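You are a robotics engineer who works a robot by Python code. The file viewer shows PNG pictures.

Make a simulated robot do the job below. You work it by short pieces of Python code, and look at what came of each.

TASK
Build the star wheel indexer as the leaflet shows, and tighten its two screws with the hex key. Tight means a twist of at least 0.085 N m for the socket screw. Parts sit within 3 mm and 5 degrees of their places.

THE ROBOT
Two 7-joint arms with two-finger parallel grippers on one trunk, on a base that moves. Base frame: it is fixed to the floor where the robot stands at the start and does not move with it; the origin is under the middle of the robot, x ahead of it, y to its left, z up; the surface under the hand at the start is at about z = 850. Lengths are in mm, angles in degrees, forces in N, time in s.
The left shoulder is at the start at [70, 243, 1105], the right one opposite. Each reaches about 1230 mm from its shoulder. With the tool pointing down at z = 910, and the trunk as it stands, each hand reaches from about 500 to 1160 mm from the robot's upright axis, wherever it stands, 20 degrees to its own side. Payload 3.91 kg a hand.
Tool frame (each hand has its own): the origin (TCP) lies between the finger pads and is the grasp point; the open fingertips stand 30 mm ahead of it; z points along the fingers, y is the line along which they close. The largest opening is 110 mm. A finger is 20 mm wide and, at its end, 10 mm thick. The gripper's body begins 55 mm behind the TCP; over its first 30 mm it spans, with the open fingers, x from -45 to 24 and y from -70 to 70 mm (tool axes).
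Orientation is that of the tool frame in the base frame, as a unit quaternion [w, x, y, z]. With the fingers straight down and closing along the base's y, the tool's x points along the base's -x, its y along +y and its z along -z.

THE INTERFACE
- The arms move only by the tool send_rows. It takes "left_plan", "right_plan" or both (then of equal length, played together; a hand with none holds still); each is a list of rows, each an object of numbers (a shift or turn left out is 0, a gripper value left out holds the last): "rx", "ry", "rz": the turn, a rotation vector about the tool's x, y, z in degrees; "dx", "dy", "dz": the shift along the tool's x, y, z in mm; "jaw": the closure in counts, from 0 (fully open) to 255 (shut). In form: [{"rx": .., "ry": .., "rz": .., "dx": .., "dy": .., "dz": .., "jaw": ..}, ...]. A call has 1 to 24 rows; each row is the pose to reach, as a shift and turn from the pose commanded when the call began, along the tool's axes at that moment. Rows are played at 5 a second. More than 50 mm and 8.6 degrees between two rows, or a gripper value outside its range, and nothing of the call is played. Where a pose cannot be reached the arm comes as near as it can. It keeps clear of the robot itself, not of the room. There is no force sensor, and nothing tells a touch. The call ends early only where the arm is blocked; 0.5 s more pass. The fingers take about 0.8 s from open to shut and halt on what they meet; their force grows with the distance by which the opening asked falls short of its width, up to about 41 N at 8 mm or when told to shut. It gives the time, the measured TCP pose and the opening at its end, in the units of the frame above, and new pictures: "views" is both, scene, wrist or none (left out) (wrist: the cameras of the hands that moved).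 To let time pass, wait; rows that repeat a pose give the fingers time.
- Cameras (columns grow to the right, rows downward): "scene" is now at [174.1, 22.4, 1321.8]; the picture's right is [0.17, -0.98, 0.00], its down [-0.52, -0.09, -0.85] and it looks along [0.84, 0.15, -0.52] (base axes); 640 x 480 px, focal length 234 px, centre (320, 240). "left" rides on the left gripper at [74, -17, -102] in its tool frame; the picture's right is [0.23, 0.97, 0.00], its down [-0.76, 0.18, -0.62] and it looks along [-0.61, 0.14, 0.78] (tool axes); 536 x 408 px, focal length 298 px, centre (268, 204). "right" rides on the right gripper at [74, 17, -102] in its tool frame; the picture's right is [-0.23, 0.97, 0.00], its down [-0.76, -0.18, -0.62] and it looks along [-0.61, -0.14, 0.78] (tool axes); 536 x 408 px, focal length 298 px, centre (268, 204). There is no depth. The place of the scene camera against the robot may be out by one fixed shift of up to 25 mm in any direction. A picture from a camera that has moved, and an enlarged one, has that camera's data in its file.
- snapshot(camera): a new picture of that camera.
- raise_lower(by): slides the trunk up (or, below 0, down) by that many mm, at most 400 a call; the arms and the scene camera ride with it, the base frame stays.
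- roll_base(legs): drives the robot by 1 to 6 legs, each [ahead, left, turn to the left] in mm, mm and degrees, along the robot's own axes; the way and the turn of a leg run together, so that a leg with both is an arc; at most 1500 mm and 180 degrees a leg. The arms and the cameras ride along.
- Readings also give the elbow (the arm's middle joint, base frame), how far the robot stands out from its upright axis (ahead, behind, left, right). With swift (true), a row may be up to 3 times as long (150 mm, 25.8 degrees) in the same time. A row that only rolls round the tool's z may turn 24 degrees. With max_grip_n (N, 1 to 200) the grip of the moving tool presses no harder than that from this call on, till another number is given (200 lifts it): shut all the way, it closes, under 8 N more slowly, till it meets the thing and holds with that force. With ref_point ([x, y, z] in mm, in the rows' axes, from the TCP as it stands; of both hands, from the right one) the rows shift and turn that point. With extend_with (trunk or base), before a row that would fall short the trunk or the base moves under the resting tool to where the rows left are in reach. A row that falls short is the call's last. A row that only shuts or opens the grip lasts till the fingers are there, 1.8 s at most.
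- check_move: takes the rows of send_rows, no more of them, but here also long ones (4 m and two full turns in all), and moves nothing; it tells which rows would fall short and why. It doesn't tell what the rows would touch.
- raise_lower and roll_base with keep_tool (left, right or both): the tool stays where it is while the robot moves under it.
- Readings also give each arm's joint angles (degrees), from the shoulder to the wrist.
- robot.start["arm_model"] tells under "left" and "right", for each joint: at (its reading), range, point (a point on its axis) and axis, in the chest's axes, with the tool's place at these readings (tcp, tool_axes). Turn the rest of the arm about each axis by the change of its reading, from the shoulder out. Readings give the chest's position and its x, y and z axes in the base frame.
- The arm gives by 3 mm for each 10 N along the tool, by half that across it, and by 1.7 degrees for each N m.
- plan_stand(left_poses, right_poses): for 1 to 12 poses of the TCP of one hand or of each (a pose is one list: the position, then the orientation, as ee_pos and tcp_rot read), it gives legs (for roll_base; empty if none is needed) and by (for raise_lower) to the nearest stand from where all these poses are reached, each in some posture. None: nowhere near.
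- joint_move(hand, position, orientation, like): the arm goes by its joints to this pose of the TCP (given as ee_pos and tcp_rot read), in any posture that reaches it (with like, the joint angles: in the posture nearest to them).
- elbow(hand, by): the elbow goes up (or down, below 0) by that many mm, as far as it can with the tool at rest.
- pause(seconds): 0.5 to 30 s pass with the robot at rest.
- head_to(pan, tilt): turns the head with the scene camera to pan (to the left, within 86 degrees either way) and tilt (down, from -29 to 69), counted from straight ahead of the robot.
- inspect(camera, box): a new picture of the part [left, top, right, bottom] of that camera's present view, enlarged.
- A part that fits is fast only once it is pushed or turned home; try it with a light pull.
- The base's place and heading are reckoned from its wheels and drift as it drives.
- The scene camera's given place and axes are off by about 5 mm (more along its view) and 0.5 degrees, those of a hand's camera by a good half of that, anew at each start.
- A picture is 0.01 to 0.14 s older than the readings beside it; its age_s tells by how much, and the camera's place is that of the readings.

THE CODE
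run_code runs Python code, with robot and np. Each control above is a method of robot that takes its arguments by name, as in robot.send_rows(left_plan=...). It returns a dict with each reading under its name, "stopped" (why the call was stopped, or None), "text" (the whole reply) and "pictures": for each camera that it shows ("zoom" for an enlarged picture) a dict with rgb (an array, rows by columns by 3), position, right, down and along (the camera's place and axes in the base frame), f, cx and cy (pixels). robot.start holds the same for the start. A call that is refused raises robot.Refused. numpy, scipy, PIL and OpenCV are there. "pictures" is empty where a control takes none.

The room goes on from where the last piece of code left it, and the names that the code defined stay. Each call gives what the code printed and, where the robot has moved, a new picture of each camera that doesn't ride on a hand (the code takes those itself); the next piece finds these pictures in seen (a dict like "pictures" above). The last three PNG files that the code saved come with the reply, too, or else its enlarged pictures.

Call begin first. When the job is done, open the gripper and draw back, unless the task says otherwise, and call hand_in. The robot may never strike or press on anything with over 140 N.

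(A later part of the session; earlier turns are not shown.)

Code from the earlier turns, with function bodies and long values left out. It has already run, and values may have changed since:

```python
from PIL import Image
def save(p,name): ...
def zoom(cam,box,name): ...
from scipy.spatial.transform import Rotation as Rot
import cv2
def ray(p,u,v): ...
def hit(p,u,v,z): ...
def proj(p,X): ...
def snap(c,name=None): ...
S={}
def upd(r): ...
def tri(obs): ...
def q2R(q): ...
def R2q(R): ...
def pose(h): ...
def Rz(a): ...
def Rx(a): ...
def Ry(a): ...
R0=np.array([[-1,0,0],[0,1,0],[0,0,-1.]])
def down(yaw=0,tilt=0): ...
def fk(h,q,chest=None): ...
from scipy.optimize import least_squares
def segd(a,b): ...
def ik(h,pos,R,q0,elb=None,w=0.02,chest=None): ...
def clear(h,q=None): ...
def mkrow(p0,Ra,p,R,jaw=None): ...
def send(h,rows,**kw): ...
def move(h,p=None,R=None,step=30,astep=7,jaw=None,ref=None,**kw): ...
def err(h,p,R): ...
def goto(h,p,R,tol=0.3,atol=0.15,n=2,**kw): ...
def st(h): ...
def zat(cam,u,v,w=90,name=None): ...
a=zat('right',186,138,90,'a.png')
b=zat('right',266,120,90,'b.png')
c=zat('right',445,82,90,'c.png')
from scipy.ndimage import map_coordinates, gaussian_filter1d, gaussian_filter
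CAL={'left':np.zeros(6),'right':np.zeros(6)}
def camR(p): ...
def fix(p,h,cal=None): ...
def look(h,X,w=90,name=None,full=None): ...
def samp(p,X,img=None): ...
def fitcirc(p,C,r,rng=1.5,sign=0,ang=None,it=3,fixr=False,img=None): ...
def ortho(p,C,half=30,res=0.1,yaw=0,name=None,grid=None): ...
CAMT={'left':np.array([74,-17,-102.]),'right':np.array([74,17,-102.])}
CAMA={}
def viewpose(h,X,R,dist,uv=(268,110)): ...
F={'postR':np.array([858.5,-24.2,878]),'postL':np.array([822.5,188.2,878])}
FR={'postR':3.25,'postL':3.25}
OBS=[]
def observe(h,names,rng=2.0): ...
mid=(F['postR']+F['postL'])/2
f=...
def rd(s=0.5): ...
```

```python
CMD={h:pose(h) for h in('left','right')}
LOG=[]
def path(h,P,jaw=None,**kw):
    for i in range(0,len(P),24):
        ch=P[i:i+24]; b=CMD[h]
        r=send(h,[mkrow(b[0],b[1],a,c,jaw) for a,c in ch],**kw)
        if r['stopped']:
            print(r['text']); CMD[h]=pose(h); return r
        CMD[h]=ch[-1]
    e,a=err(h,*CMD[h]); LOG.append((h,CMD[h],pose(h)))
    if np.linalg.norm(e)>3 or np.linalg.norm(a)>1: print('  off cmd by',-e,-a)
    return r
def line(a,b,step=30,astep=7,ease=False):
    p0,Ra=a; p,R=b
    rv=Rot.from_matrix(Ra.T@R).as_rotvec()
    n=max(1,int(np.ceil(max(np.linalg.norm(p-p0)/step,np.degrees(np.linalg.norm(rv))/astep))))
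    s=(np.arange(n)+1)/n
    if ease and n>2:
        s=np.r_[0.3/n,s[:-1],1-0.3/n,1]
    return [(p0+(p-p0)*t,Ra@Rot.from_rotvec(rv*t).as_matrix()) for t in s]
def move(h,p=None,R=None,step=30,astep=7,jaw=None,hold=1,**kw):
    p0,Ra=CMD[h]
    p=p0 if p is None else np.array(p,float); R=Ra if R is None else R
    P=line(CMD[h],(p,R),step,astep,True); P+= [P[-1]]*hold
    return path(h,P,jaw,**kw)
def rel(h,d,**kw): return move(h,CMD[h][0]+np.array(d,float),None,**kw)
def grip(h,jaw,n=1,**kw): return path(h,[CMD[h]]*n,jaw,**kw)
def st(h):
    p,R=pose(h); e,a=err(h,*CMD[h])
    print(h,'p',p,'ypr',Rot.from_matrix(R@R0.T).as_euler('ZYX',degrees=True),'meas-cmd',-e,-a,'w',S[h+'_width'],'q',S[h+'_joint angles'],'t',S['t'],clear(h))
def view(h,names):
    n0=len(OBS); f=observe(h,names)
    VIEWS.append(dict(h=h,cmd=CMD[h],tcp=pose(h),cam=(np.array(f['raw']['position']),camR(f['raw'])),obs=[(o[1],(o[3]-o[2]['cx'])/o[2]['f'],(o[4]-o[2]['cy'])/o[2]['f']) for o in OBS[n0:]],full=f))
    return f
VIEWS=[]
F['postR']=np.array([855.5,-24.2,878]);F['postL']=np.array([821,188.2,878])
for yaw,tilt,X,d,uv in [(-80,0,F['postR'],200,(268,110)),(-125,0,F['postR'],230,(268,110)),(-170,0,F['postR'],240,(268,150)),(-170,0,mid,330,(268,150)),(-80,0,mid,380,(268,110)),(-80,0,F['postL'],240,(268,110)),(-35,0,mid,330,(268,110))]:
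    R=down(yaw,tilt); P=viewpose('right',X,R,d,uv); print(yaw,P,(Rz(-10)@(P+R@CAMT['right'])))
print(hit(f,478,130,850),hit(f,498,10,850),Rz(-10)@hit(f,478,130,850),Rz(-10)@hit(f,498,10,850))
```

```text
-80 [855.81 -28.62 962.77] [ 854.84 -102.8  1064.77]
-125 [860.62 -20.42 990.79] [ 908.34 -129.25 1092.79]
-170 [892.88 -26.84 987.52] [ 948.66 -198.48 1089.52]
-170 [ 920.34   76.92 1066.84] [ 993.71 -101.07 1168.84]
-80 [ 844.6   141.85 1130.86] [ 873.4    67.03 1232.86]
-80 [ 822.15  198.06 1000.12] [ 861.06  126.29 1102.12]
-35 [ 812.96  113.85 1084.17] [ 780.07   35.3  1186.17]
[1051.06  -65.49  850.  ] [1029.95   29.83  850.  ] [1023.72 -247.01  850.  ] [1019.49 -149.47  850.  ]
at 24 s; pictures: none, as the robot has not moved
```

```python
for yaw,tilt,X,d,uv in [(-80,0,F['postR'],200,(268,110)),(-125,0,F['postR'],230,(268,110)),(-170,0,F['postR'],230,(268,130)),(-125,0,F['postL'],260,(268,130)),(-80,0,F['postL'],240,(268,110)),(-80,0,mid,380,(268,110)),(-35,0,mid,330,(268,110)),(-35,0,F['postL'],220,(268,110)),(10,0,F['postL'],200,(268,110)),(10,0,mid,280,(268,80)),(45,0,mid,330,(268,80)),(45,0,F['postR'],200,(268,110)),(10,0,F['postR'],170,(268,130)),(10,15,F['postR'],200,(268,110)),(10,-15,F['postR'],200,(268,110))]:
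    R=down(yaw,tilt); P=viewpose('right',X,R,d,uv); print(yaw,tilt,P)
    r=move('right',P,R,hold=2); st('right')
    if r['stopped']: break
    f=view('right',['postR','postL'])
save(f,'a.png')
```

```text
-80 0 [855.81 -28.62 962.77]
right p [856.1 -28.8 961.3] ypr [-79.86  -0.03   0.32] meas-cmd [ 0.29 -0.18 -1.47] [ 0.03 -0.32  0.14] w 110.1 q [73.5, 24.5, -90.5, 81.8, -104.5, 80.0, -41.5] t 25.3 {'fore': 301, 'upper': 590, 'hand': 298, 'cam': 248}
   postR [856.87 -28.59 878.  ] 3.08 0.153 0.49
-125 0 [860.62 -20.42 990.79]
right p [859.7 -19.8 990.1] ypr [-124.97    0.26    0.  ] meas-cmd [-0.92  0.62 -0.69] [ 0.21 -0.15  0.03] w 110.1 q [72.8, 24.0, -86.4, 82.1, -105.5, 83.8, 3.4] t 27.5 {'fore': 306, 'upper': 586, 'hand': 297, 'cam': 304}
   postR [851.43 -28.69 878.  ] 3.36 0.196 0.44
-170 0 [874.96 -25.85 985.26]
right p [873.3 -25.8 986.2] ypr [-170.02    0.35   -0.08] meas-cmd [-1.66  0.05  0.94] [ 0.14 -0.33 -0.02] w 110.1 q [70.5, 23.3, -82.8, 79.8, -108.0, 85.4, 46.0] t 30.0 {'fore': 318, 'upper': 579, 'hand': 311, 'cam': 366}
   postR [851.07 -25.32 878.  ] 3.087 0.161 0.26
   postL [820.22 185.14 878.  ] 3.204 0.162 0.2
-125 0 [ 845.23  209.07 1012.55]
right p [ 845.2  208.4 1012. ] ypr [-125.13    0.36    0.06] meas-cmd [-0.03 -0.67 -0.55] [ 0.26 -0.25 -0.13] w 110.1 q [74.5, 3.3, -86.9, 68.7, -105.8, 85.5, 10.6] t 32.9 {'fore': 203, 'upper': 411, 'hand': 229, 'cam': 282}
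   postR [853.19 -28.86 878.  ] 3.268 0.203 0.27
   postL [823.61 185.97 878.  ] 2.958 0.16 0.12
-80 0 [ 822.15  198.06 1000.12]
right p [ 822.   199.2 1000.8] ypr [-80.34   0.03   0.57] meas-cmd [-0.15  1.14  0.68] [ 0.13 -0.56 -0.34] w 110.1 q [75.7, 5.4, -90.8, 73.3, -104.1, 83.2, -30.8] t 35.1 {'fore': 190, 'upper': 432, 'hand': 205, 'cam': 205}
   postL [819.51 183.92 878.  ] 3.418 0.133 0.21
-80 0 [ 844.6   141.85 1130.86]
right p [ 843.4  141.8 1131.6] ypr [-80.35  -0.05   0.65] meas-cmd [-1.2  -0.05  0.74] [ 0.06 -0.65 -0.34] w 110.1 q [82.8, 11.3, -86.4, 79.1, -98.3, 90.0, -32.1] t 37.0 {'fore': 297, 'upper': 509, 'hand': 225, 'cam': 252}
   postR [854.65 -29.3  878.  ] 3.209 0.021 0.62
-35 0 [ 812.96  113.85 1084.17]
right p [ 811.8  113.2 1082.9] ypr [-34.91  -0.51   0.28] meas-cmd [-1.16 -0.65 -1.27] [-0.06 -0.58  0.09] w 110.1 q [81.3, 15.3, -90.1, 85.4, -99.1, 86.3, -74.6] t 39.3 {'fore': 255, 'upper': 536, 'hand': 196, 'cam': 152}
   postR [857.72 -29.67 878.  ] 3.232 0.018 0.54
-35 0 [819.6  190.64 981.45]
right p [820.1 191.4 980.8] ypr [-35.17  -0.44   0.14] meas-cmd [ 0.5   0.76 -0.65] [-0.14 -0.44 -0.17] w 110.1 q [76.0, 5.8, -93.4, 73.3, -103.0, 80.9, -75.9] t 41.2 {'fore': 183, 'upper': 436, 'hand': 202, 'cam': 150}
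   postL [821.77 183.24 878.  ] 3.223 0.093 0.54
10 0 [825.42 188.51 962.77]
right p [825.4 189.4 963.3] ypr [ 9.87 -0.13  0.22] meas-cmd [-0.02  0.89  0.53] [ 0.24 -0.09 -0.13] w 110.1 q [76.6, 5.4, -96.2, 71.5, -100.8, 78.1, -121.9] t 43.5 {'fore': 183, 'upper': 433, 'hand': 208, 'cam': 134}
   postL [824.14 184.35 878.  ] 3.334 0.013 0.53
10 0 [ 839.91   82.72 1045.33]
right p [ 839.9   82.2 1045.8] ypr [ 9.87 -0.13  0.22] meas-cmd [-0.01 -0.52  0.47] [ 0.24 -0.09 -0.13] w 110.1 q [80.9, 16.5, -93.3, 81.8, -98.2, 82.2, -123.8] t 45.4 {'fore': 263, 'upper': 545, 'hand': 229, 'cam': 173}
   postR [857.37 -25.02 878.  ] 3.266 0.014 0.63
   postL [821.13 186.83 878.  ] 3.245 0.012 0.63
45 0 [ 827.95   75.1  1093.42]
right p [ 827.4   76.1 1094.1] ypr [44.67 -0.3   0.12] meas-cmd [-0.55  1.    0.68] [ 0.3  -0.12 -0.33] w 110.1 q [84.2, 18.2, -93.1, 85.6, -95.6, 84.0, -156.9] t 47.5 {'fore': 284, 'upper': 568, 'hand': 221, 'cam': 221}
   postR [857.04 -23.43 878.  ] 3.269 0.012 0.62
   postL [820.87 188.3  878.  ] 3.244 0.019 0.66
45 0 [858.94 -21.41 962.77]
  off cmd by [-1.34  1.21 -2.97] [ 0.15 -0.06 -0.33]
right p [857.6 -20.2 959.8] ypr [44.67 -0.15  0.06] meas-cmd [-1.34  1.21 -2.97] [ 0.15 -0.06 -0.33] w 110.1 q [77.2, 23.4, -96.6, 80.9, -100.3, 76.1, -165.2] t 49.6 {'fore': 298, 'upper': 587, 'hand': 294, 'cam': 292}
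   postR [856.29 -19.19 878.  ] 3.294 0.013 0.58
   postL [818.89 191.62 878.  ] 3.677 0.149 0.24
10 0 [860.9  -23.99 930.67]
right p [860.8 -22.9 930.9] ypr [ 9.76 -0.15  0.45] meas-cmd [-0.1   1.09  0.23] [ 0.47 -0.07 -0.24] w 110.1 q [74.3, 22.9, -95.2, 78.7, -102.6, 75.4, -131.7] t 51.7 {'fore': 300, 'upper': 579, 'hand': 299, 'cam': 256}
   postR [859.11 -22.48 878.  ] 3.327 0.012 0.55
10 15 [881.38 -20.1  958.74]
right p [879.8 -20.4 958.9] ypr [ 9.86 14.74  0.24] meas-cmd [-1.58 -0.3   0.16] [ 0.27 -0.21 -0.2 ] w 110.1 q [75.6, 17.5, -93.3, 66.8, -90.4, 88.2, -140.2] t 53.3 {'fore': 341, 'upper': 539, 'hand': 335, 'cam': 283}
   postR [855.07 -21.32 878.  ] 3.123 0.153 0.44
10 -15 [838.17 -27.72 961.02]
right p [836.4 -27.2 961. ] ypr [  9.8  -15.26   0.31] meas-cmd [-1.77  0.52 -0.02] [ 0.34 -0.21 -0.12] w 110.1 q [75.7, 28.5, -96.8, 92.3, -117.4, 68.5, -119.6] t 55.5 {'fore': 256, 'upper': 620, 'hand': 256, 'cam': 228}
   postR [859.76 -20.82 878.  ] 3.241 0.181 0.5
at 56 s; pictures: scene, a.png
```

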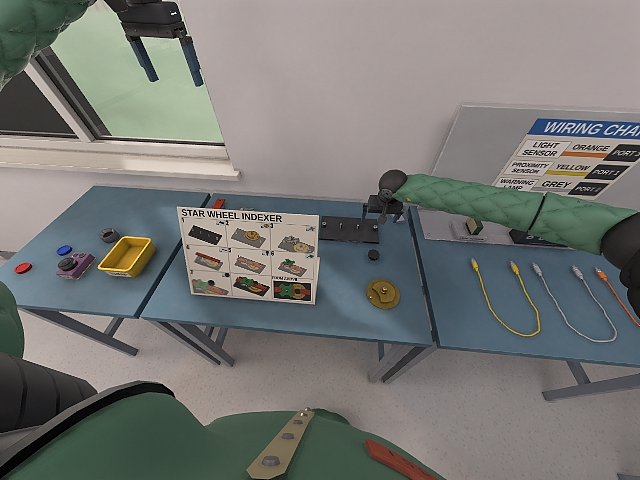

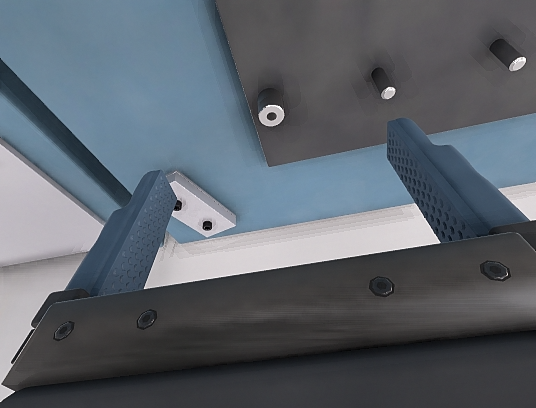

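```python
def tile(ims,ncol,name):
    h,w=ims[0].shape[:2]; nr=(len(ims)+ncol-1)//ncol
    T=np.zeros((nr*h,ncol*w,3),'uint8')
    for i,im in enumerate(ims): T[(i//ncol)*h:(i//ncol+1)*h,(i%ncol)*w:(i%ncol+1)*w]=im
    Image.fromarray(T).save(name)
tile([ortho(v['full'],F['postR'],16,0.2) for v in VIEWS],5,'a.png')
tile([ortho(v['full'],F['postL'],16,0.2) for v in VIEWS],5,'b.png')
```

```text
at 56 s; pictures: a.png, b.png
```

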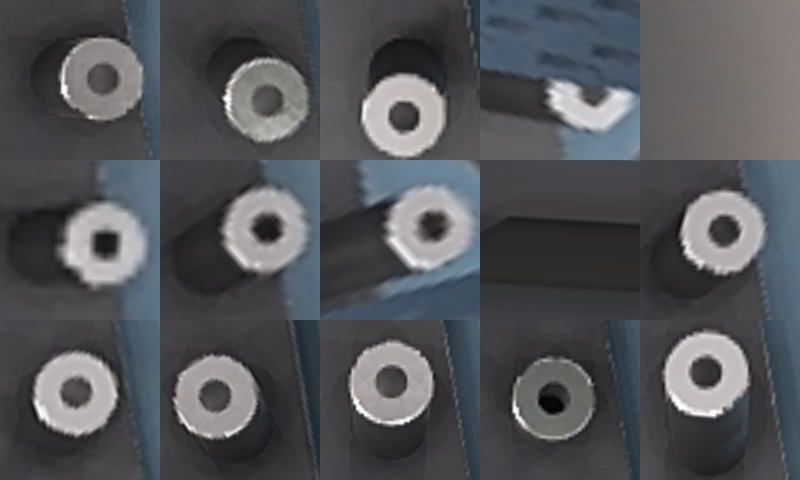

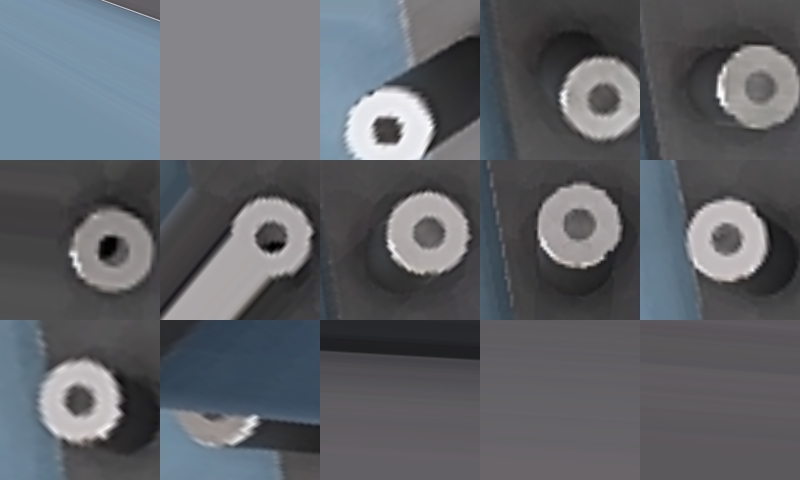

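```python
def findring(z,C0,half=20,r0=3.5,r1=7.5):
    im=ortho(z,C0,half,0.2).astype(float).mean(2)
    n=int((r1+1.5)/0.2); yy,xx=np.mgrid[-n:n+1,-n:n+1]*0.2; rr=np.hypot(xx,yy)
    k=((rr>r0)&(rr<r1)).astype('float32')
    m=cv2.matchTemplate(im.astype('float32'),k,cv2.TM_CCOEFF_NORMED); i,j=np.unravel_index(m.argmax(),m.shape)
    c=(im.shape[0]-1)/2
    return np.array(C0)-np.array([(i+n-c)*0.2,(j+n-c)*0.2,0]),float(m.max())
good={'postR':[0,1,2,5,6,9,10,11,12,13,14],'postL':[3,4,5,6,7,8,9,10]}
for i,v in enumerate(VIEWS):
    v['obs']=[]
    for n in good:
        if i in good[n]:
            C0,m=findring(v['full'],F[n],r1=8); C,r,e=fitcirc(v['full'],C0,3.25,rng=1,sign=1)
            uv=proj(v['full'],C); v['obs'].append((n,(uv[0]-268)/297.8,(uv[1]-204)/297.8)); print(i,n,C,round(r,2),round(e,3),round(m,2))
def handeye(h,VS,key,names,verbose=True,F0=None):
    def f(x):
        t=x[:3]; A=CAMA[h]@Rot.from_rotvec(x[3:6],degrees=True).as_matrix(); e=[]
        for v in VS:
            if key=='cam': P,R=v['cam']; Rc=R@Rot.from_rotvec(x[3:6],degrees=True).as_matrix(); Pc=P+R@CAMA[h].T@(t-CAMT[h])
            else: P,R=v[key]; Rc=R@A; Pc=P+R@t
            for n,a,b in v['obs']:
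                if n not in names: continue
                k=names.index(n); X=Rc.T@(x[6+3*k:9+3*k]-Pc); e+=[X[0]-a*X[2],X[1]-b*X[2]]
        return np.r_[e,(x[:3]-CAMT[h])/3*0.7,x[3:6]/0.4*0.7]
    s=least_squares(f,np.r_[CAMT[h],0,0,0,np.concatenate([F[n] for n in names])])
    sd=np.sqrt(np.diag(np.linalg.inv(s.jac.T@s.jac)))*np.std(s.fun[:-6])
    if verbose: print(key,s.x,'rms',np.std(s.fun[:-6]).round(2),'\n   sd',sd)
    return s
for key in('cmd','tcp','cam'): s=handeye('right',VIEWS,key,['postR','postL'])
rels=np.array([np.r_[v['tcp'][1].T@(v['cam'][0]-v['tcp'][0]),Rot.from_matrix(CAMA['right'].T@v['tcp'][1].T@v['cam'][1]).as_rotvec(degrees=True)] for v in VIEWS]); print(rels.mean(0),rels.std(0))
```

```text
0 postR [855.69 -28.83 878.  ] 3.2 0.056 0.81
1 postR [851.29 -29.69 878.  ] 3.27 0.077 0.81
2 postR [848.11 -25.06 878.  ] 3.16 0.072 0.9
3 postL [817.06 179.38 878.  ] 3.23 0.06 0.9
4 postL [819.48 180.13 878.  ] 3.2 0.094 0.83
5 postR [854.74 -29.45 878.  ] 3.05 0.099 0.85
5 postL [818.88 181.53 878.  ] 3.09 0.082 0.87
6 postR [857.89 -29.62 878.  ] 2.91 0.074 0.84
6 postL [821.57 181.94 878.  ] 3.13 0.072 0.76
7 postL [822.35 182.36 878.  ] 3.21 0.071 0.9
8 postL [824.1  184.27 878.  ] 3.24 0.07 0.87
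9 postR [857.3  -25.06 878.  ] 3.12 0.074 0.88
9 postL [821.1  186.84 878.  ] 3.13 0.078 0.9
10 postR [857.04 -23.46 878.  ] 3.1 0.069 0.9
10 postL [820.77 188.29 878.  ] 3.04 0.099 0.88
11 postR [856.31 -19.23 878.  ] 3.24 0.055 0.89
12 postR [859.11 -22.49 878.  ] 3.27 0.044 0.84
13 postR [855.79 -23.03 878.  ] 3.2 0.049 0.74
14 postR [861.   -21.37 878.  ] 3.25 0.089 0.85
cmd [  77.44   15.31 -101.11   -0.41    0.35    0.17  854.5   -23.73  883.48  817.87  183.76  883.7 ] rms 0.47 
   sd [0.45 0.39 1.19 0.08 0.08 0.11 0.18 0.18 1.12 0.21 0.21 1.24]
tcp [  76.3    15.01 -101.69   -0.08    0.23    0.24  853.75  -23.1   883.64  818.52  184.41  883.52] rms 0.42 
   sd [0.4  0.35 1.05 0.07 0.07 0.1  0.16 0.16 0.99 0.19 0.19 1.1 ]
cam [  76.95   14.85 -102.92   -0.09    0.22    0.23  853.46  -24.02  885.55  818.73  183.63  883.93] rms 0.57 
   sd [0.54 0.48 1.45 0.09 0.1  0.13 0.22 0.22 1.36 0.25 0.26 1.52]
[  73.52   16.68 -102.18   -0.07    0.04    0.07] [0.77 0.8  0.95 0.11 0.06 0.08]
at 56 s; pictures: none, as the robot has not moved
```

```python
s=handeye('right',VIEWS,'tcp',['postR','postL'],False)
HE={'right':(s.x[:3].copy(),CAMA['right']@Rot.from_rotvec(s.x[3:6],degrees=True).as_matrix()),'left':(CAMT['left'].copy(),CAMA['left'].copy())}
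F['postR']=np.array([853.8,-23.2,883.5]);F['postL']=np.array([818.4,184.0,883.5])
def fix(p,h,tp=None):
    raw=p.get('raw',p); q=dict(p); q['raw']={k:raw[k] for k in('position','right','down','along')}
    P,R=tp if tp is not None else toolest(h)
    t,A=HE[h]; q['position']=P+R@t; q['right'],q['down'],q['along']=(R@A).T; q['h']=h; q['tool']=(P.copy(),R.copy()); q['cmd']=CMD[h]
    return q
def toolest(h): return pose(h)
def pic(h,name=None): return fix(snap(h,name),h)
def look(h,X,w=90,name=None,full=None):
    full=full or pic(h); u,v=proj(full,X)
    return fix(zat(h,u,v,w,name),h,full['tool'])
def wire(p,polys,name=None,col=(255,0,0),scale=1):
    im=np.ascontiguousarray(np.asarray(p['rgb']).astype('uint8')).copy()
    if scale!=1: im=cv2.resize(im,None,fx=scale,fy=scale,interpolation=cv2.INTER_CUBIC)
    for P in polys:
        uv=proj(p,np.array(P,float))*scale-0.5
        cv2.polylines(im,[np.round(uv*16).astype(np.int32)],False,col,1,cv2.LINE_AA,4)
    if name: Image.fromarray(im).save(name)
    return im
def circ(C,r,n=60):
    t=np.linspace(0,2*np.pi,n); return np.array(C,float)+r*np.c_[np.cos(t),np.sin(t),0*t]
SC=np.array([962,-103,872.])
R=down(10); P=viewpose('right',SC,R,190,(268,130)); print(P,Rz(-10)@P)
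rel('right',[0,0,30]); move('right',P,R,hold=2); st('right')
f1=pic('right','a.png'); z1=look('right',SC,160,'b.png',f1)
```

```text
[ 959.11 -102.31  942.87] [ 926.77 -267.3   942.87]
right p [ 957.8 -102.1  944.1] ypr [ 9.98 -0.12  0.1 ] meas-cmd [-1.31  0.21  1.23] [ 0.12 -0.1  -0.02] w 110.1 q [75.8, 22.1, -93.8, 63.9, -98.3, 75.3, -146.7] t 58.4 {'fore': 416, 'upper': 576, 'hand': 424, 'cam': 379}
at 58 s; pictures: scene, a.png, b.png
```

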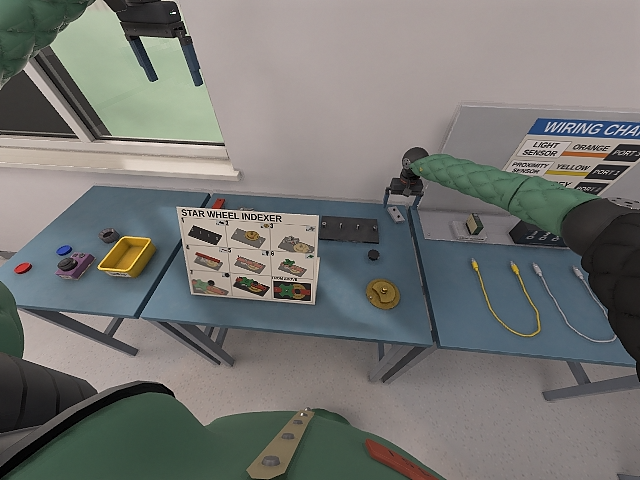

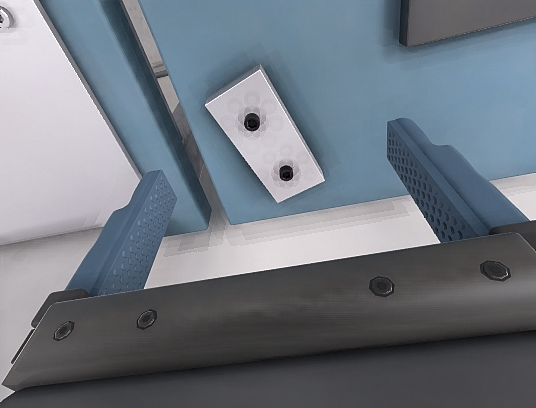

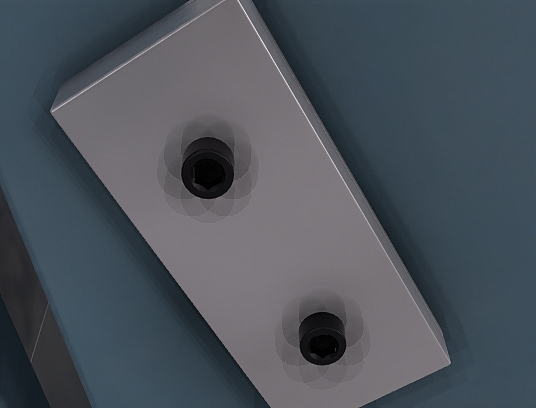

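```python
z1a=zat('right',252,121,90); z1a=fix(z1a,'right'); z1b=fix(zat('right',286,172,90),'right')
R=down(-60); P=viewpose('right',[950,-100,872],R,190,(268,110)); print(P,Rz(-10)@P)
move('right',[935,-100,960]); move('right',P,R,hold=2); st('right')
f2=pic('right'); z2=look('right',[958,-103,872],160,'a.png',f2)
move('right',[850,-60,1000],down(10))
GW=np.array([568,-83,865.]); R=down(10); P=viewpose('right',[720,-28,875],R,190,(268,110)); move('right',P,R,hold=2); st('right')
fk1=pic('right'); zk1=look('right',[720,-28,875],130,'b.png',fk1)
P=viewpose('right',GW,R,220,(268,110)); move('right',P,R,hold=2); st('right')
fg1=pic('right'); zg1=look('right',GW,220,'c.png',fg1)
```

```text
[ 952.83 -107.47  947.43] [ 919.69 -271.3   947.43]
right p [ 952.9 -108.   947.4] ypr [-60.     0.09   0.61] meas-cmd [ 0.07 -0.53 -0.03] [ 0.38 -0.48 -0.  ] w 110.1 q [74.4, 23.2, -90.9, 65.6, -100.8, 76.7, -76.2] t 63.5 {'fore': 416, 'upper': 583, 'hand': 422, 'cam': 355}
right p [727.6 -27.4 948.8] ypr [ 9.87 -0.36  0.2 ] meas-cmd [-0.39  0.5  -1.63] [ 0.26 -0.32 -0.13] w 110.1 q [75.2, 30.2, -98.3, 100.2, -106.4, 76.6, -116.9] t 68.8 {'fore': 212, 'upper': 630, 'hand': 210, 'cam': 197}
right p [565.4 -80.8 966.3] ypr [ 9.87 -0.36  0.2 ] meas-cmd [ 0.12  1.47 -2.15] [ 0.26 -0.32 -0.13] w 110.1 q [73.6, 40.8, -100.7, 123.3, -113.3, 79.1, -103.9] t 70.9 {'fore': 247, 'upper': 683, 'hand': 221, 'cam': 254}
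at 71 s; pictures: scene, a.png, b.png, c.png
```

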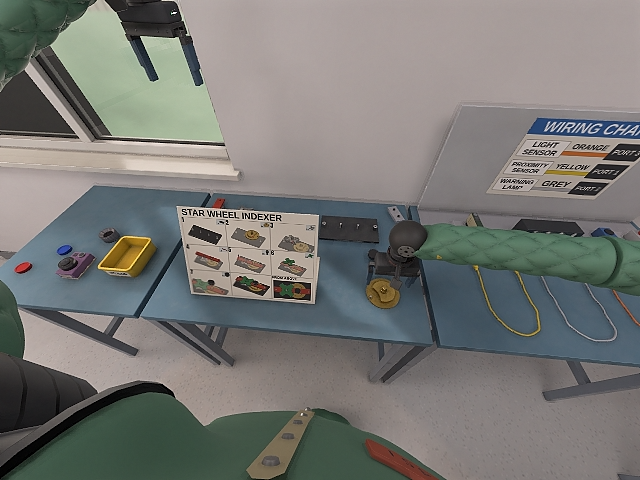

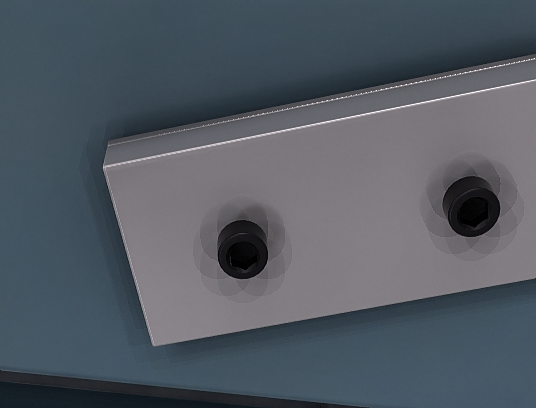

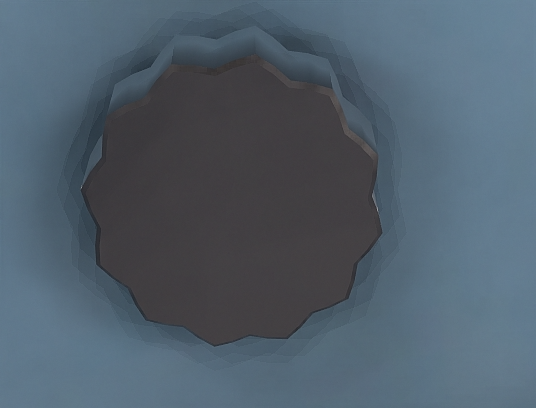

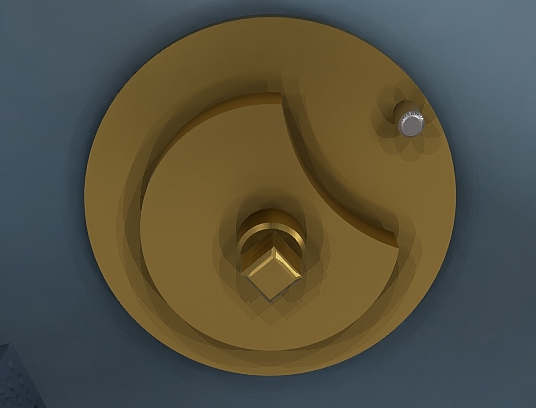

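```python
R=down(-80,-12); P=viewpose('right',GW,R,210,(268,130)); print(P)
move('right',P,R,hold=2); st('right')
fg2=pic('right'); zg2=look('right',GW,220,'a.png',fg2); zg2b=look('right',GW+[0,0,15],90,'b.png',fg2)
print(tri([(z1,207,174),(z2,242,256)]),tri([(z1,322,342),(z2,473,212)]),tri([(z1,52,110),(z2,154,345)]))
save(fg2,'c.png')
```

```text
[566.   -53.82 949.87]
right p [565.6 -52.9 948.5] ypr [-80.1  -12.09   0.42] meas-cmd [-0.4   0.92 -1.37] [-0.02 -0.42 -0.01] w 110.1 q [63.5, 33.7, -92.1, 119.7, -121.1, 98.0, -12.8] t 74.4 {'fore': 180, 'upper': 643, 'hand': 178, 'cam': 108}
(array([ 955.99, -114.19,  871.16]), array([0.49, 0.49])) (array([995.3 , -93.66, 869.74]), array([0.75, 0.75])) (array([ 945.21, -142.26,  863.79]), array([0.61, 0.61]))
at 74 s; pictures: scene, a.png, b.png, c.png
```

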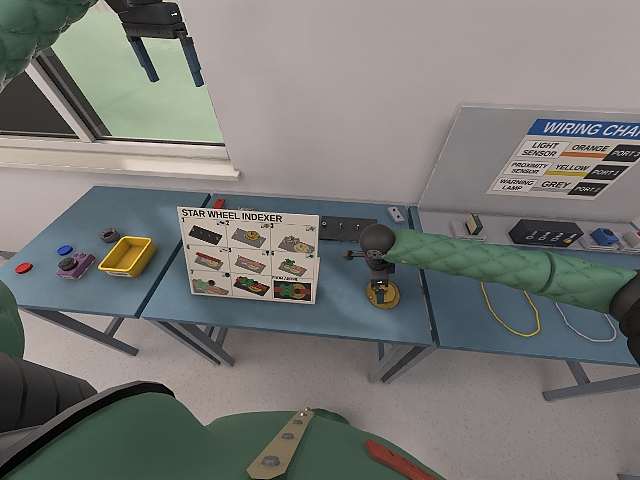

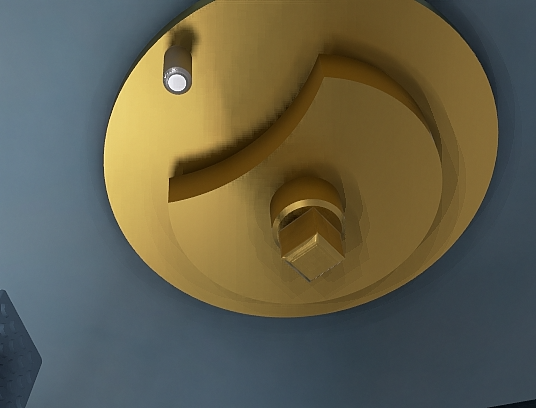

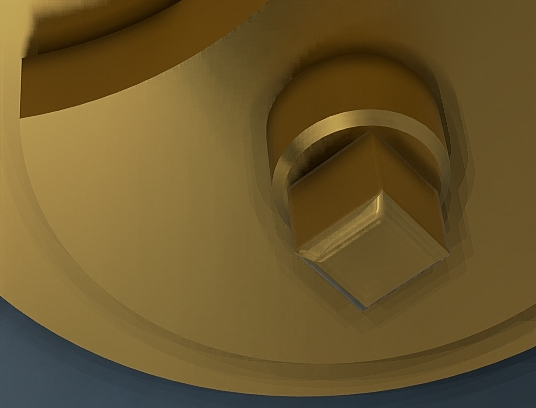

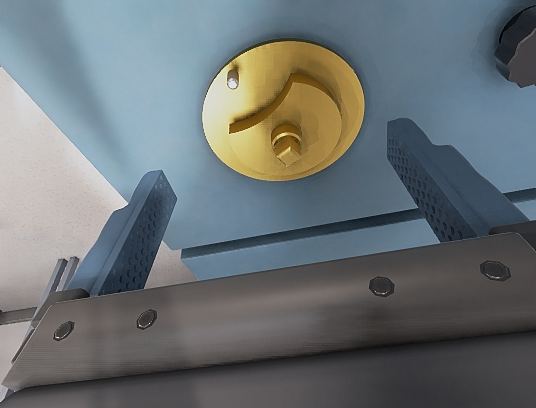

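```python
pin=tri([(zg1,411,125),(zg2,177,82)]); t1=tri([(zg1,282,104),(zg2,169,203)]); t2=tri([(zg1,399,248),(zg2,324,77)])
print(pin,t1,t2)
sq=tri([(zg1,272,274),(zg2b,372,253)]); print('sq',sq)
for z in (853,854,855,856):
    print(z,[fitcirc(q,[sq[0][0],sq[0][1],z],55,rng=4,ang=an,img=np.asarray(q['rgb'],float)[...,0]-np.asarray(q['rgb'],float)[...,2]) for q,an in((zg1,np.arange(-70,90,4)),(zg2,np.arange(-170,-10,4)))])
tile([ortho(zg1,[*sq[0][:2],z],25,0.12,grid=5) for z in (865,876,886)]+[ortho(zg2b,[*sq[0][:2],z],25,0.12,grid=5) for z in (865,876,886)],3,'a.png')
```

```text
(array([547.86, -43.81, 867.19]), array([0.05, 0.05])) (array([540.63, -77.93, 867.65]), array([0.28, 0.28])) (array([582.89, -45.2 , 867.46]), array([0.15, 0.15]))
sq (array([578.11, -82.85, 889.11]), array([0.27, 0.27]))
853 [(array([579.42, -82.96, 853.  ]), np.float64(56.94731067791276), 0.038303070701239506), (array([578.47, -85.1 , 853.  ]), np.float64(57.08095359195395), 0.042882275528249636)]
854 [(array([578.99, -82.94, 854.  ]), np.float64(56.68286173334489), 0.03920082097040023), (array([578.37, -84.42, 854.  ]), np.float64(56.73656307916374), 0.03063407785503358)]
855 [(array([578.57, -82.93, 855.  ]), np.float64(56.406234375245134), 0.03689885269823279), (array([578.29, -83.69, 855.  ]), np.float64(56.42006556756047), 0.037513247496917757)]
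856 [(array([578.13, -82.91, 856.  ]), np.float64(56.14670407622946), 0.037259769650408), (array([578.21, -82.97, 856.  ]), np.float64(56.104829665295945), 0.03624673041456106)]
at 74 s; pictures: a.png
```

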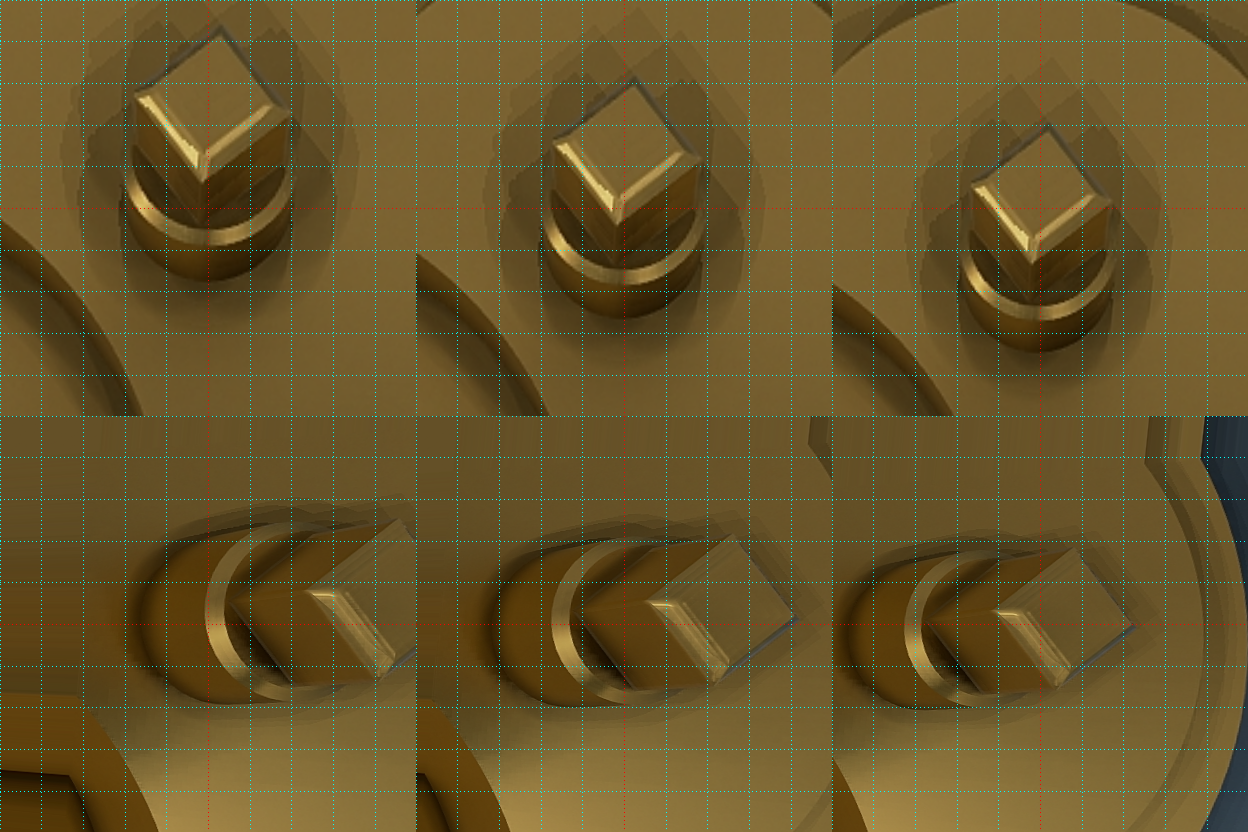

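```python
for v in VIEWS: v['full']=fix(v['full'],'right',v['tcp'])
mid=(F['postR']+F['postL'])/2; ex=(F['postR']-F['postL']); ex/=np.linalg.norm(ex)
F['pinR']=mid+35*ex; F['pinL']=mid-35*ex
print(mid,ex,np.degrees(np.arctan2(ex[1],ex[0])),F)
tile([ortho(v['full'],F['pinR']-[0,0,2],12,0.15,grid=4) for v in VIEWS],5,'a.png')
tile([ortho(v['full'],F['pinL']-[0,0,2],12,0.15,grid=4) for v in VIEWS],5,'b.png')
tile([ortho(VIEWS[i]['full'],[*mid[:2],861],130,0.4,yaw=9.7,grid=10) for i in (9,10)],2,'c.png')
```

```text
[836.1  80.4 883.5] [ 0.17 -0.99  0.  ] -80.30466010790917 {'postR': array([853.8, -23.2, 883.5]), 'postL': array([818.4, 184. , 883.5]), 'pinR': array([841.99,  45.9 , 883.5 ]), 'pinL': array([830.21, 114.9 , 883.5 ])}
at 74 s; pictures: a.png, b.png, c.png
```

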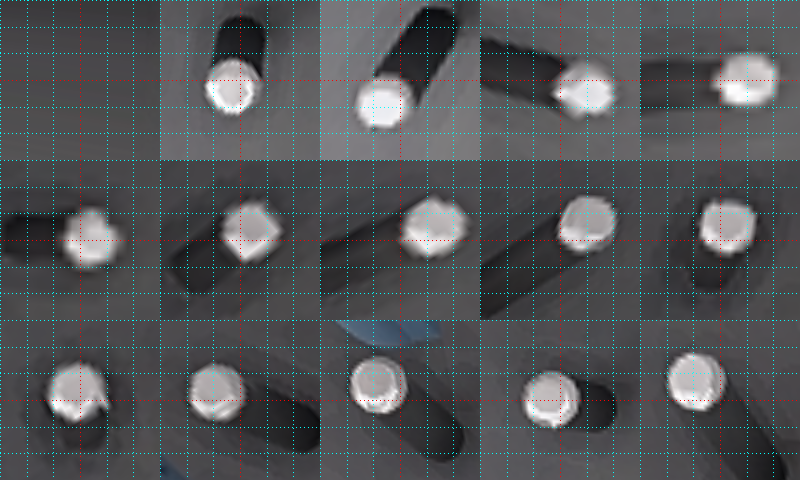

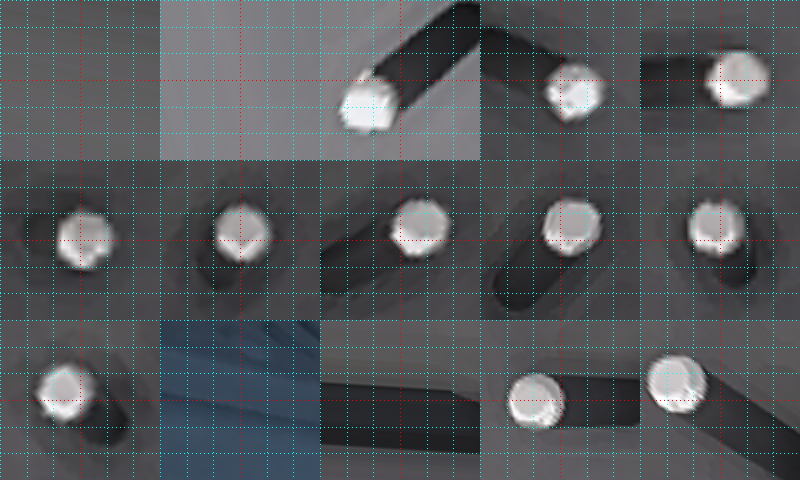

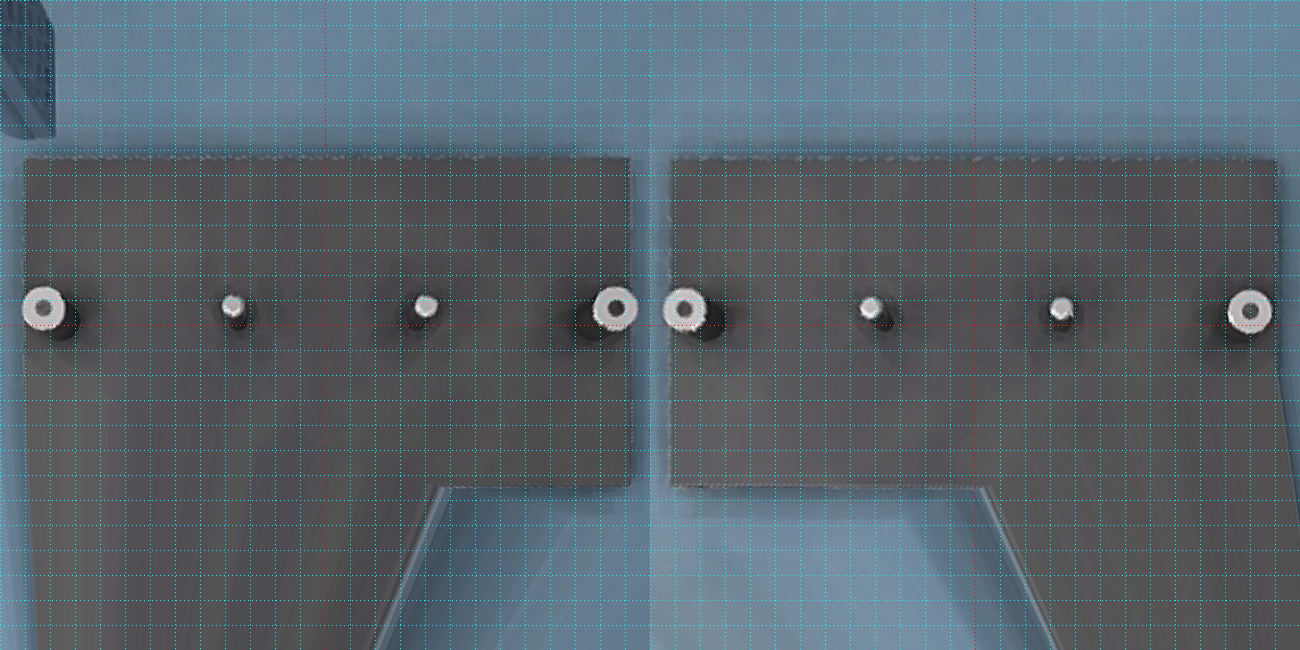

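```python
GW=np.array([578.2,-82.9,889.])
move('right',[578.2,-82.9,975],down(-142.2)); st('right')
def toolpts(p,P): t,R=p['tool']; return np.array(P,float)@R.T+t
def fingerwire(p,w,tip=30):
    L=[]
    for s in(1,-1):
        L.append(toolpts(p,[[10,s*w/2,0],[10,s*w/2,tip],[-10,s*w/2,tip],[-10,s*w/2,0]]))
        L.append(toolpts(p,[[10,s*w/2,tip],[10,s*(w/2+10),tip],[10,s*(w/2+10),tip-15]]))
    return L
ims=[]
for j in (255,220,128):
    grip('right',j); rd(); print(j,S['right_width'])
    f=pic('right'); z=look('right',toolpts(f,[0,0,20]),200 if j>200 else 260,full=f); ims.append(wire(z,fingerwire(z,S['right_width'])))
tile(ims,3,'a.png')
```

```text
right p [577.5 -83.  974.5] ypr [-142.44    0.51    0.29] meas-cmd [-0.7 -0.1 -0.5] [ 0.08 -0.58 -0.24] w 110.1 q [53.6, 40.3, -76.8, 122.2, -119.9, 94.2, 39.8] t 77.6 {'fore': 248, 'upper': 677, 'hand': 225, 'cam': 191}
255 0.2
220 14.9
128 55.0
at 82 s; pictures: scene, a.png
```

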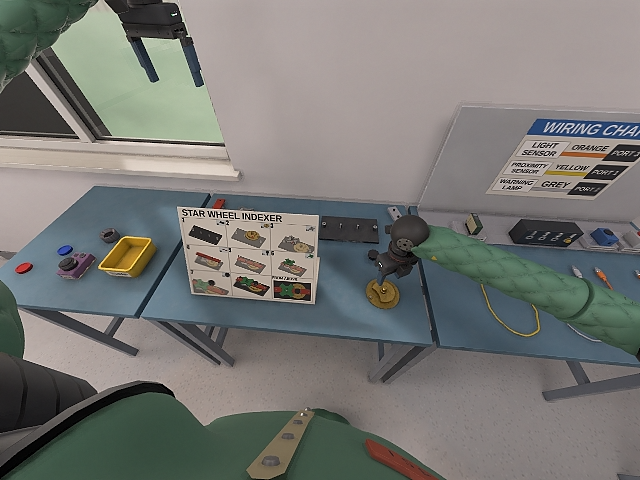

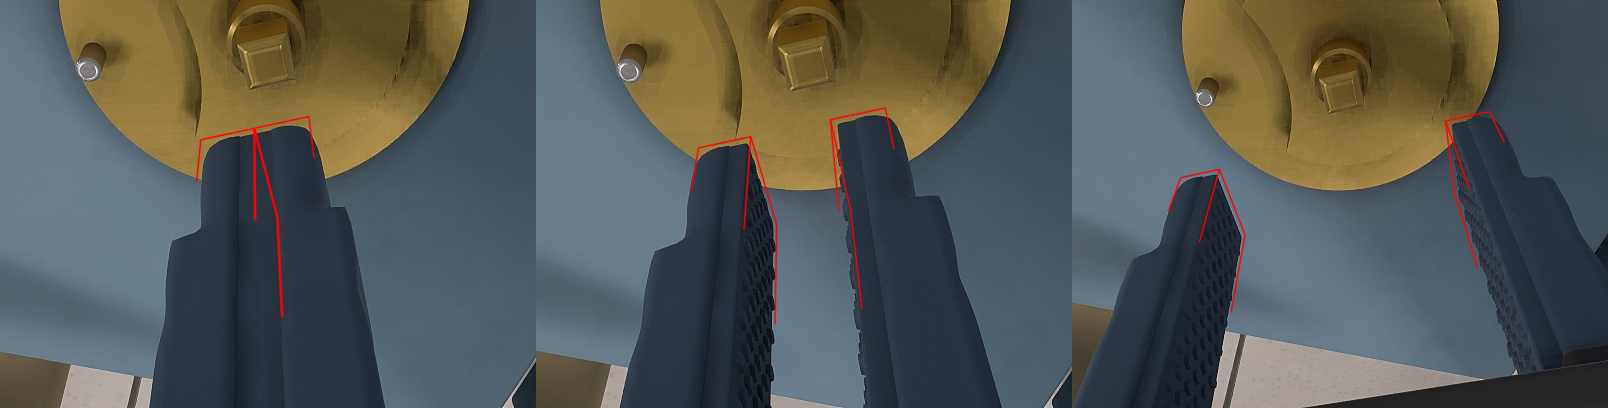

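```python
def J(w): return float(np.clip(255*(1-w/110),0,255))
def RB(q): a=np.asarray(q['rgb'],float); return a[...,0]-a[...,2]
def sqw(C,s,yaw): return np.array(C,float)+np.array([[1,1,0],[1,-1,0],[-1,-1,0],[-1,1,0],[1,1,0]])*s/2@Rz(yaw).T
grip('right',J(34))
move('right',[578.2,-82.9,925],step=20); st('right')
f=pic('right'); z=look('right',GW-[0,0,15],260,full=f)
C,r,e=fitcirc(z,[578.2,-82.9,856],56.1,rng=3,img=RB(z),ang=np.arange(-40,120,3)); print(C,r,e)
print('in tool',f['tool'][1].T@(C-f['tool'][0]))
z2=look('right',GW,110,full=f)
tile([wire(z,[circ(C,r)]+fingerwire(z,34)),wire(z2,[sqw([*C[:2],888],12,37.8),circ([*C[:2],867.4],9)]+fingerwire(z,34))],2,'a.png')
```

```text
right p [578.8 -82.3 923.2] ypr [-142.3     0.36    0.  ] meas-cmd [ 0.6  0.6 -1.8] [ 0.22 -0.29 -0.1 ] w 33.9 q [50.8, 39.9, -78.6, 119.0, -123.5, 90.7, 38.1] t 83.8 {'fore': 239, 'upper': 675, 'hand': 225, 'cam': 192}
[579.09 -83.15 856.  ] 55.99247875236333 0.06110769153674411
in tool [-0.71  0.85 67.2 ]
at 84 s; pictures: scene, a.png
```

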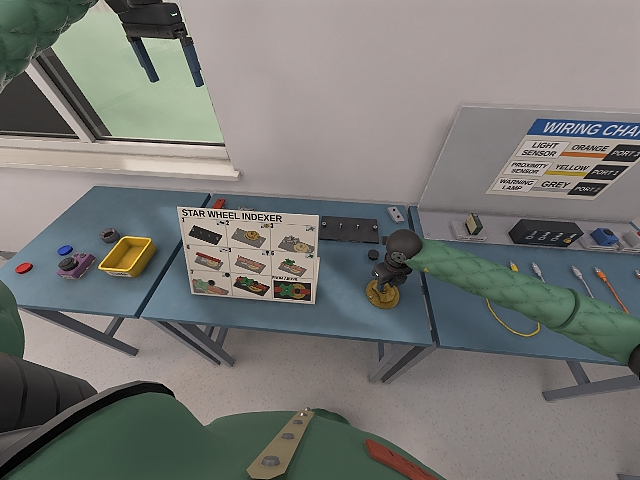

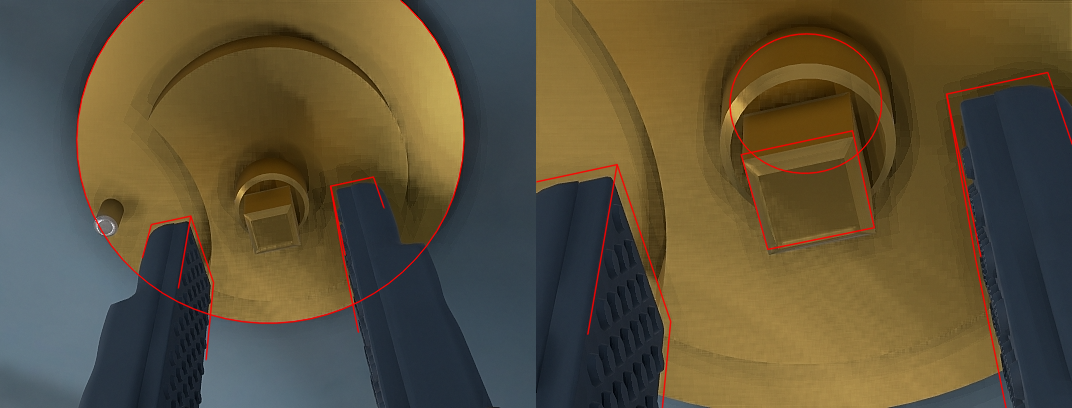

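```python
Rt=CMD['right'][1]
move('right',CMD['right'][0]+Rt@[-0.5,0.8,0]+[0,0,-14],step=8); st('right')
grip('right',255,max_grip_n=40); rd(); st('right')
f=pic('right'); z=look('right',GW-[0,0,15],300,full=f); fgrasp=f
C,r,e=fitcirc(z,[578.6,-82.9,856],56.1,rng=3,img=RB(z),ang=np.arange(-40,120,3)); print(C,r,e,'in tool',f['tool'][1].T@(C-f['tool'][0]))
rel('right',[0,0,40],step=10); st('right')
f=pic('right'); z2=look('right',GW-[0,0,15-40],300,full=f)
C2,r,e=fitcirc(z2,C+[0,0,40],56.1,rng=3,img=RB(z2),ang=np.arange(-40,120,3)); print(C2,r,e,'in tool',f['tool'][1].T@(C2-f['tool'][0]))
tile([wire(z,[circ(C,r)]),wire(z2,[circ(C2,r)])],2,'a.png')
```

```text
off cmd by [ 1.6   1.74 -2.2 ] [ 0.26 -0.4  -0.24]
right p [579.9 -82.1 908.8] ypr [-142.44    0.47    0.04] meas-cmd [ 1.6   1.74 -2.2 ] [ 0.26 -0.4  -0.24] w 33.9 q [50.1, 39.8, -79.0, 118.0, -124.4, 89.6, 37.5] t 84.6 {'fore': 238, 'upper': 675, 'hand': 226, 'cam': 194}
right p [578.6 -82.5 910. ] ypr [-142.44    0.47    0.04] meas-cmd [ 0.3   1.34 -1.  ] [ 0.26 -0.4  -0.24] w 11.5 q [50.2, 39.8, -79.0, 118.0, -124.3, 89.7, 37.5] t 85.9 {'fore': 237, 'upper': 675, 'hand': 226, 'cam': 194}
[577.23 -83.57 856.  ] 56.47653443805338 0.04495056959381216 in tool [-2.19 -0.02 53.98]
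right p [579.3 -83.  949.4] ypr [-142.44    0.25   -0.03] meas-cmd [ 1.    0.84 -1.6 ] [ 0.18 -0.18 -0.24] w 11.5 q [52.4, 40.3, -77.8, 120.6, -121.5, 92.3, 38.8] t 87.6 {'fore': 245, 'upper': 678, 'hand': 227, 'cam': 194}
[578.01 -84.06 896.  ] 56.25422692815404 0.034168390753954725 in tool [-1.91  0.09 53.39]
at 88 s; pictures: scene, a.png
```

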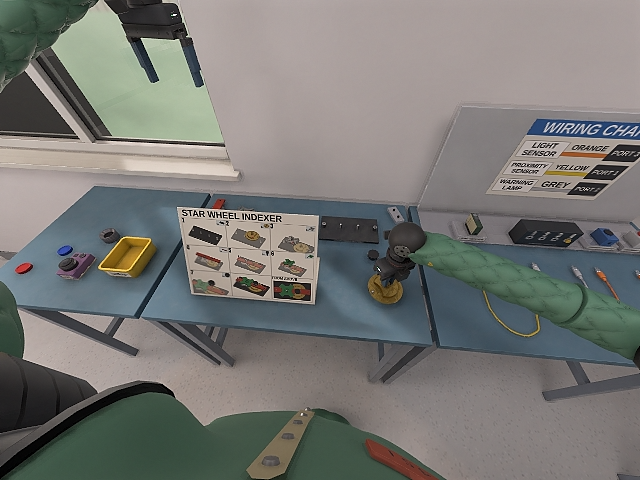

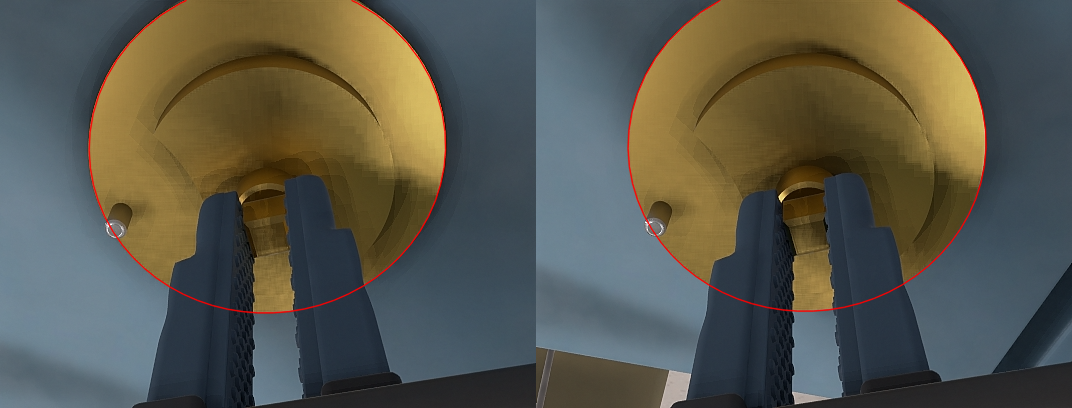

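```python
PY=9.7
F['pinR'][2]=886;F['pinL'][2]=886
heldG=np.array([-1.6,0.15,52.7])
rel('right',[0,0,50]); R=down(PY)
move('right',np.r_[F['pinR'][:2]-(R@heldG)[:2],1000],R,astep=6)
move('right',np.r_[F['pinR'][:2]-(R@heldG)[:2],953],R,step=15); rd(); st('right')
f=pic('right','a.png')
def post(h,n,f,name=None):
    z=look(h,F[n],90,full=f); C0,m=findring(z,F[n],half=16,r1=8); C,r,e=fitcirc(z,C0,3.25,rng=1,sign=1)
    print(n,C,'off',(C-F[n])[:2],'r',round(r,3),'e',round(e,3)); return C,z
C,z=post('right','postR',f)
zz=look('right',F['pinL'],90,full=f)
tile([wire(z,[circ(F['postR'],3.25)]),wire(zz,[circ(F['pinL'],2.8),circ(F['pinL']-[0,0,1.2],4),circ([*F['pinL'][:2],862],4)])],2,'b.png')
```

```text
off cmd by [-1.7   1.34 -3.  ] [ 0.18 -0.18 -0.24]
right p [840.   45.8 952.6] ypr [ 9.4  -0.58  0.07] meas-cmd [-0.44  0.32 -0.4 ] [ 0.16 -0.56 -0.3 ] w 11.5 q [72.4, 18.6, -90.6, 80.1, -106.3, 80.2, -126.4] t 98.1 {'fore': 246, 'upper': 543, 'hand': 243, 'cam': 189}
postR [853.84 -23.36 883.5 ] off [ 0.04 -0.16] r 3.192 e 0.007
at 98 s; pictures: scene, a.png, b.png
```

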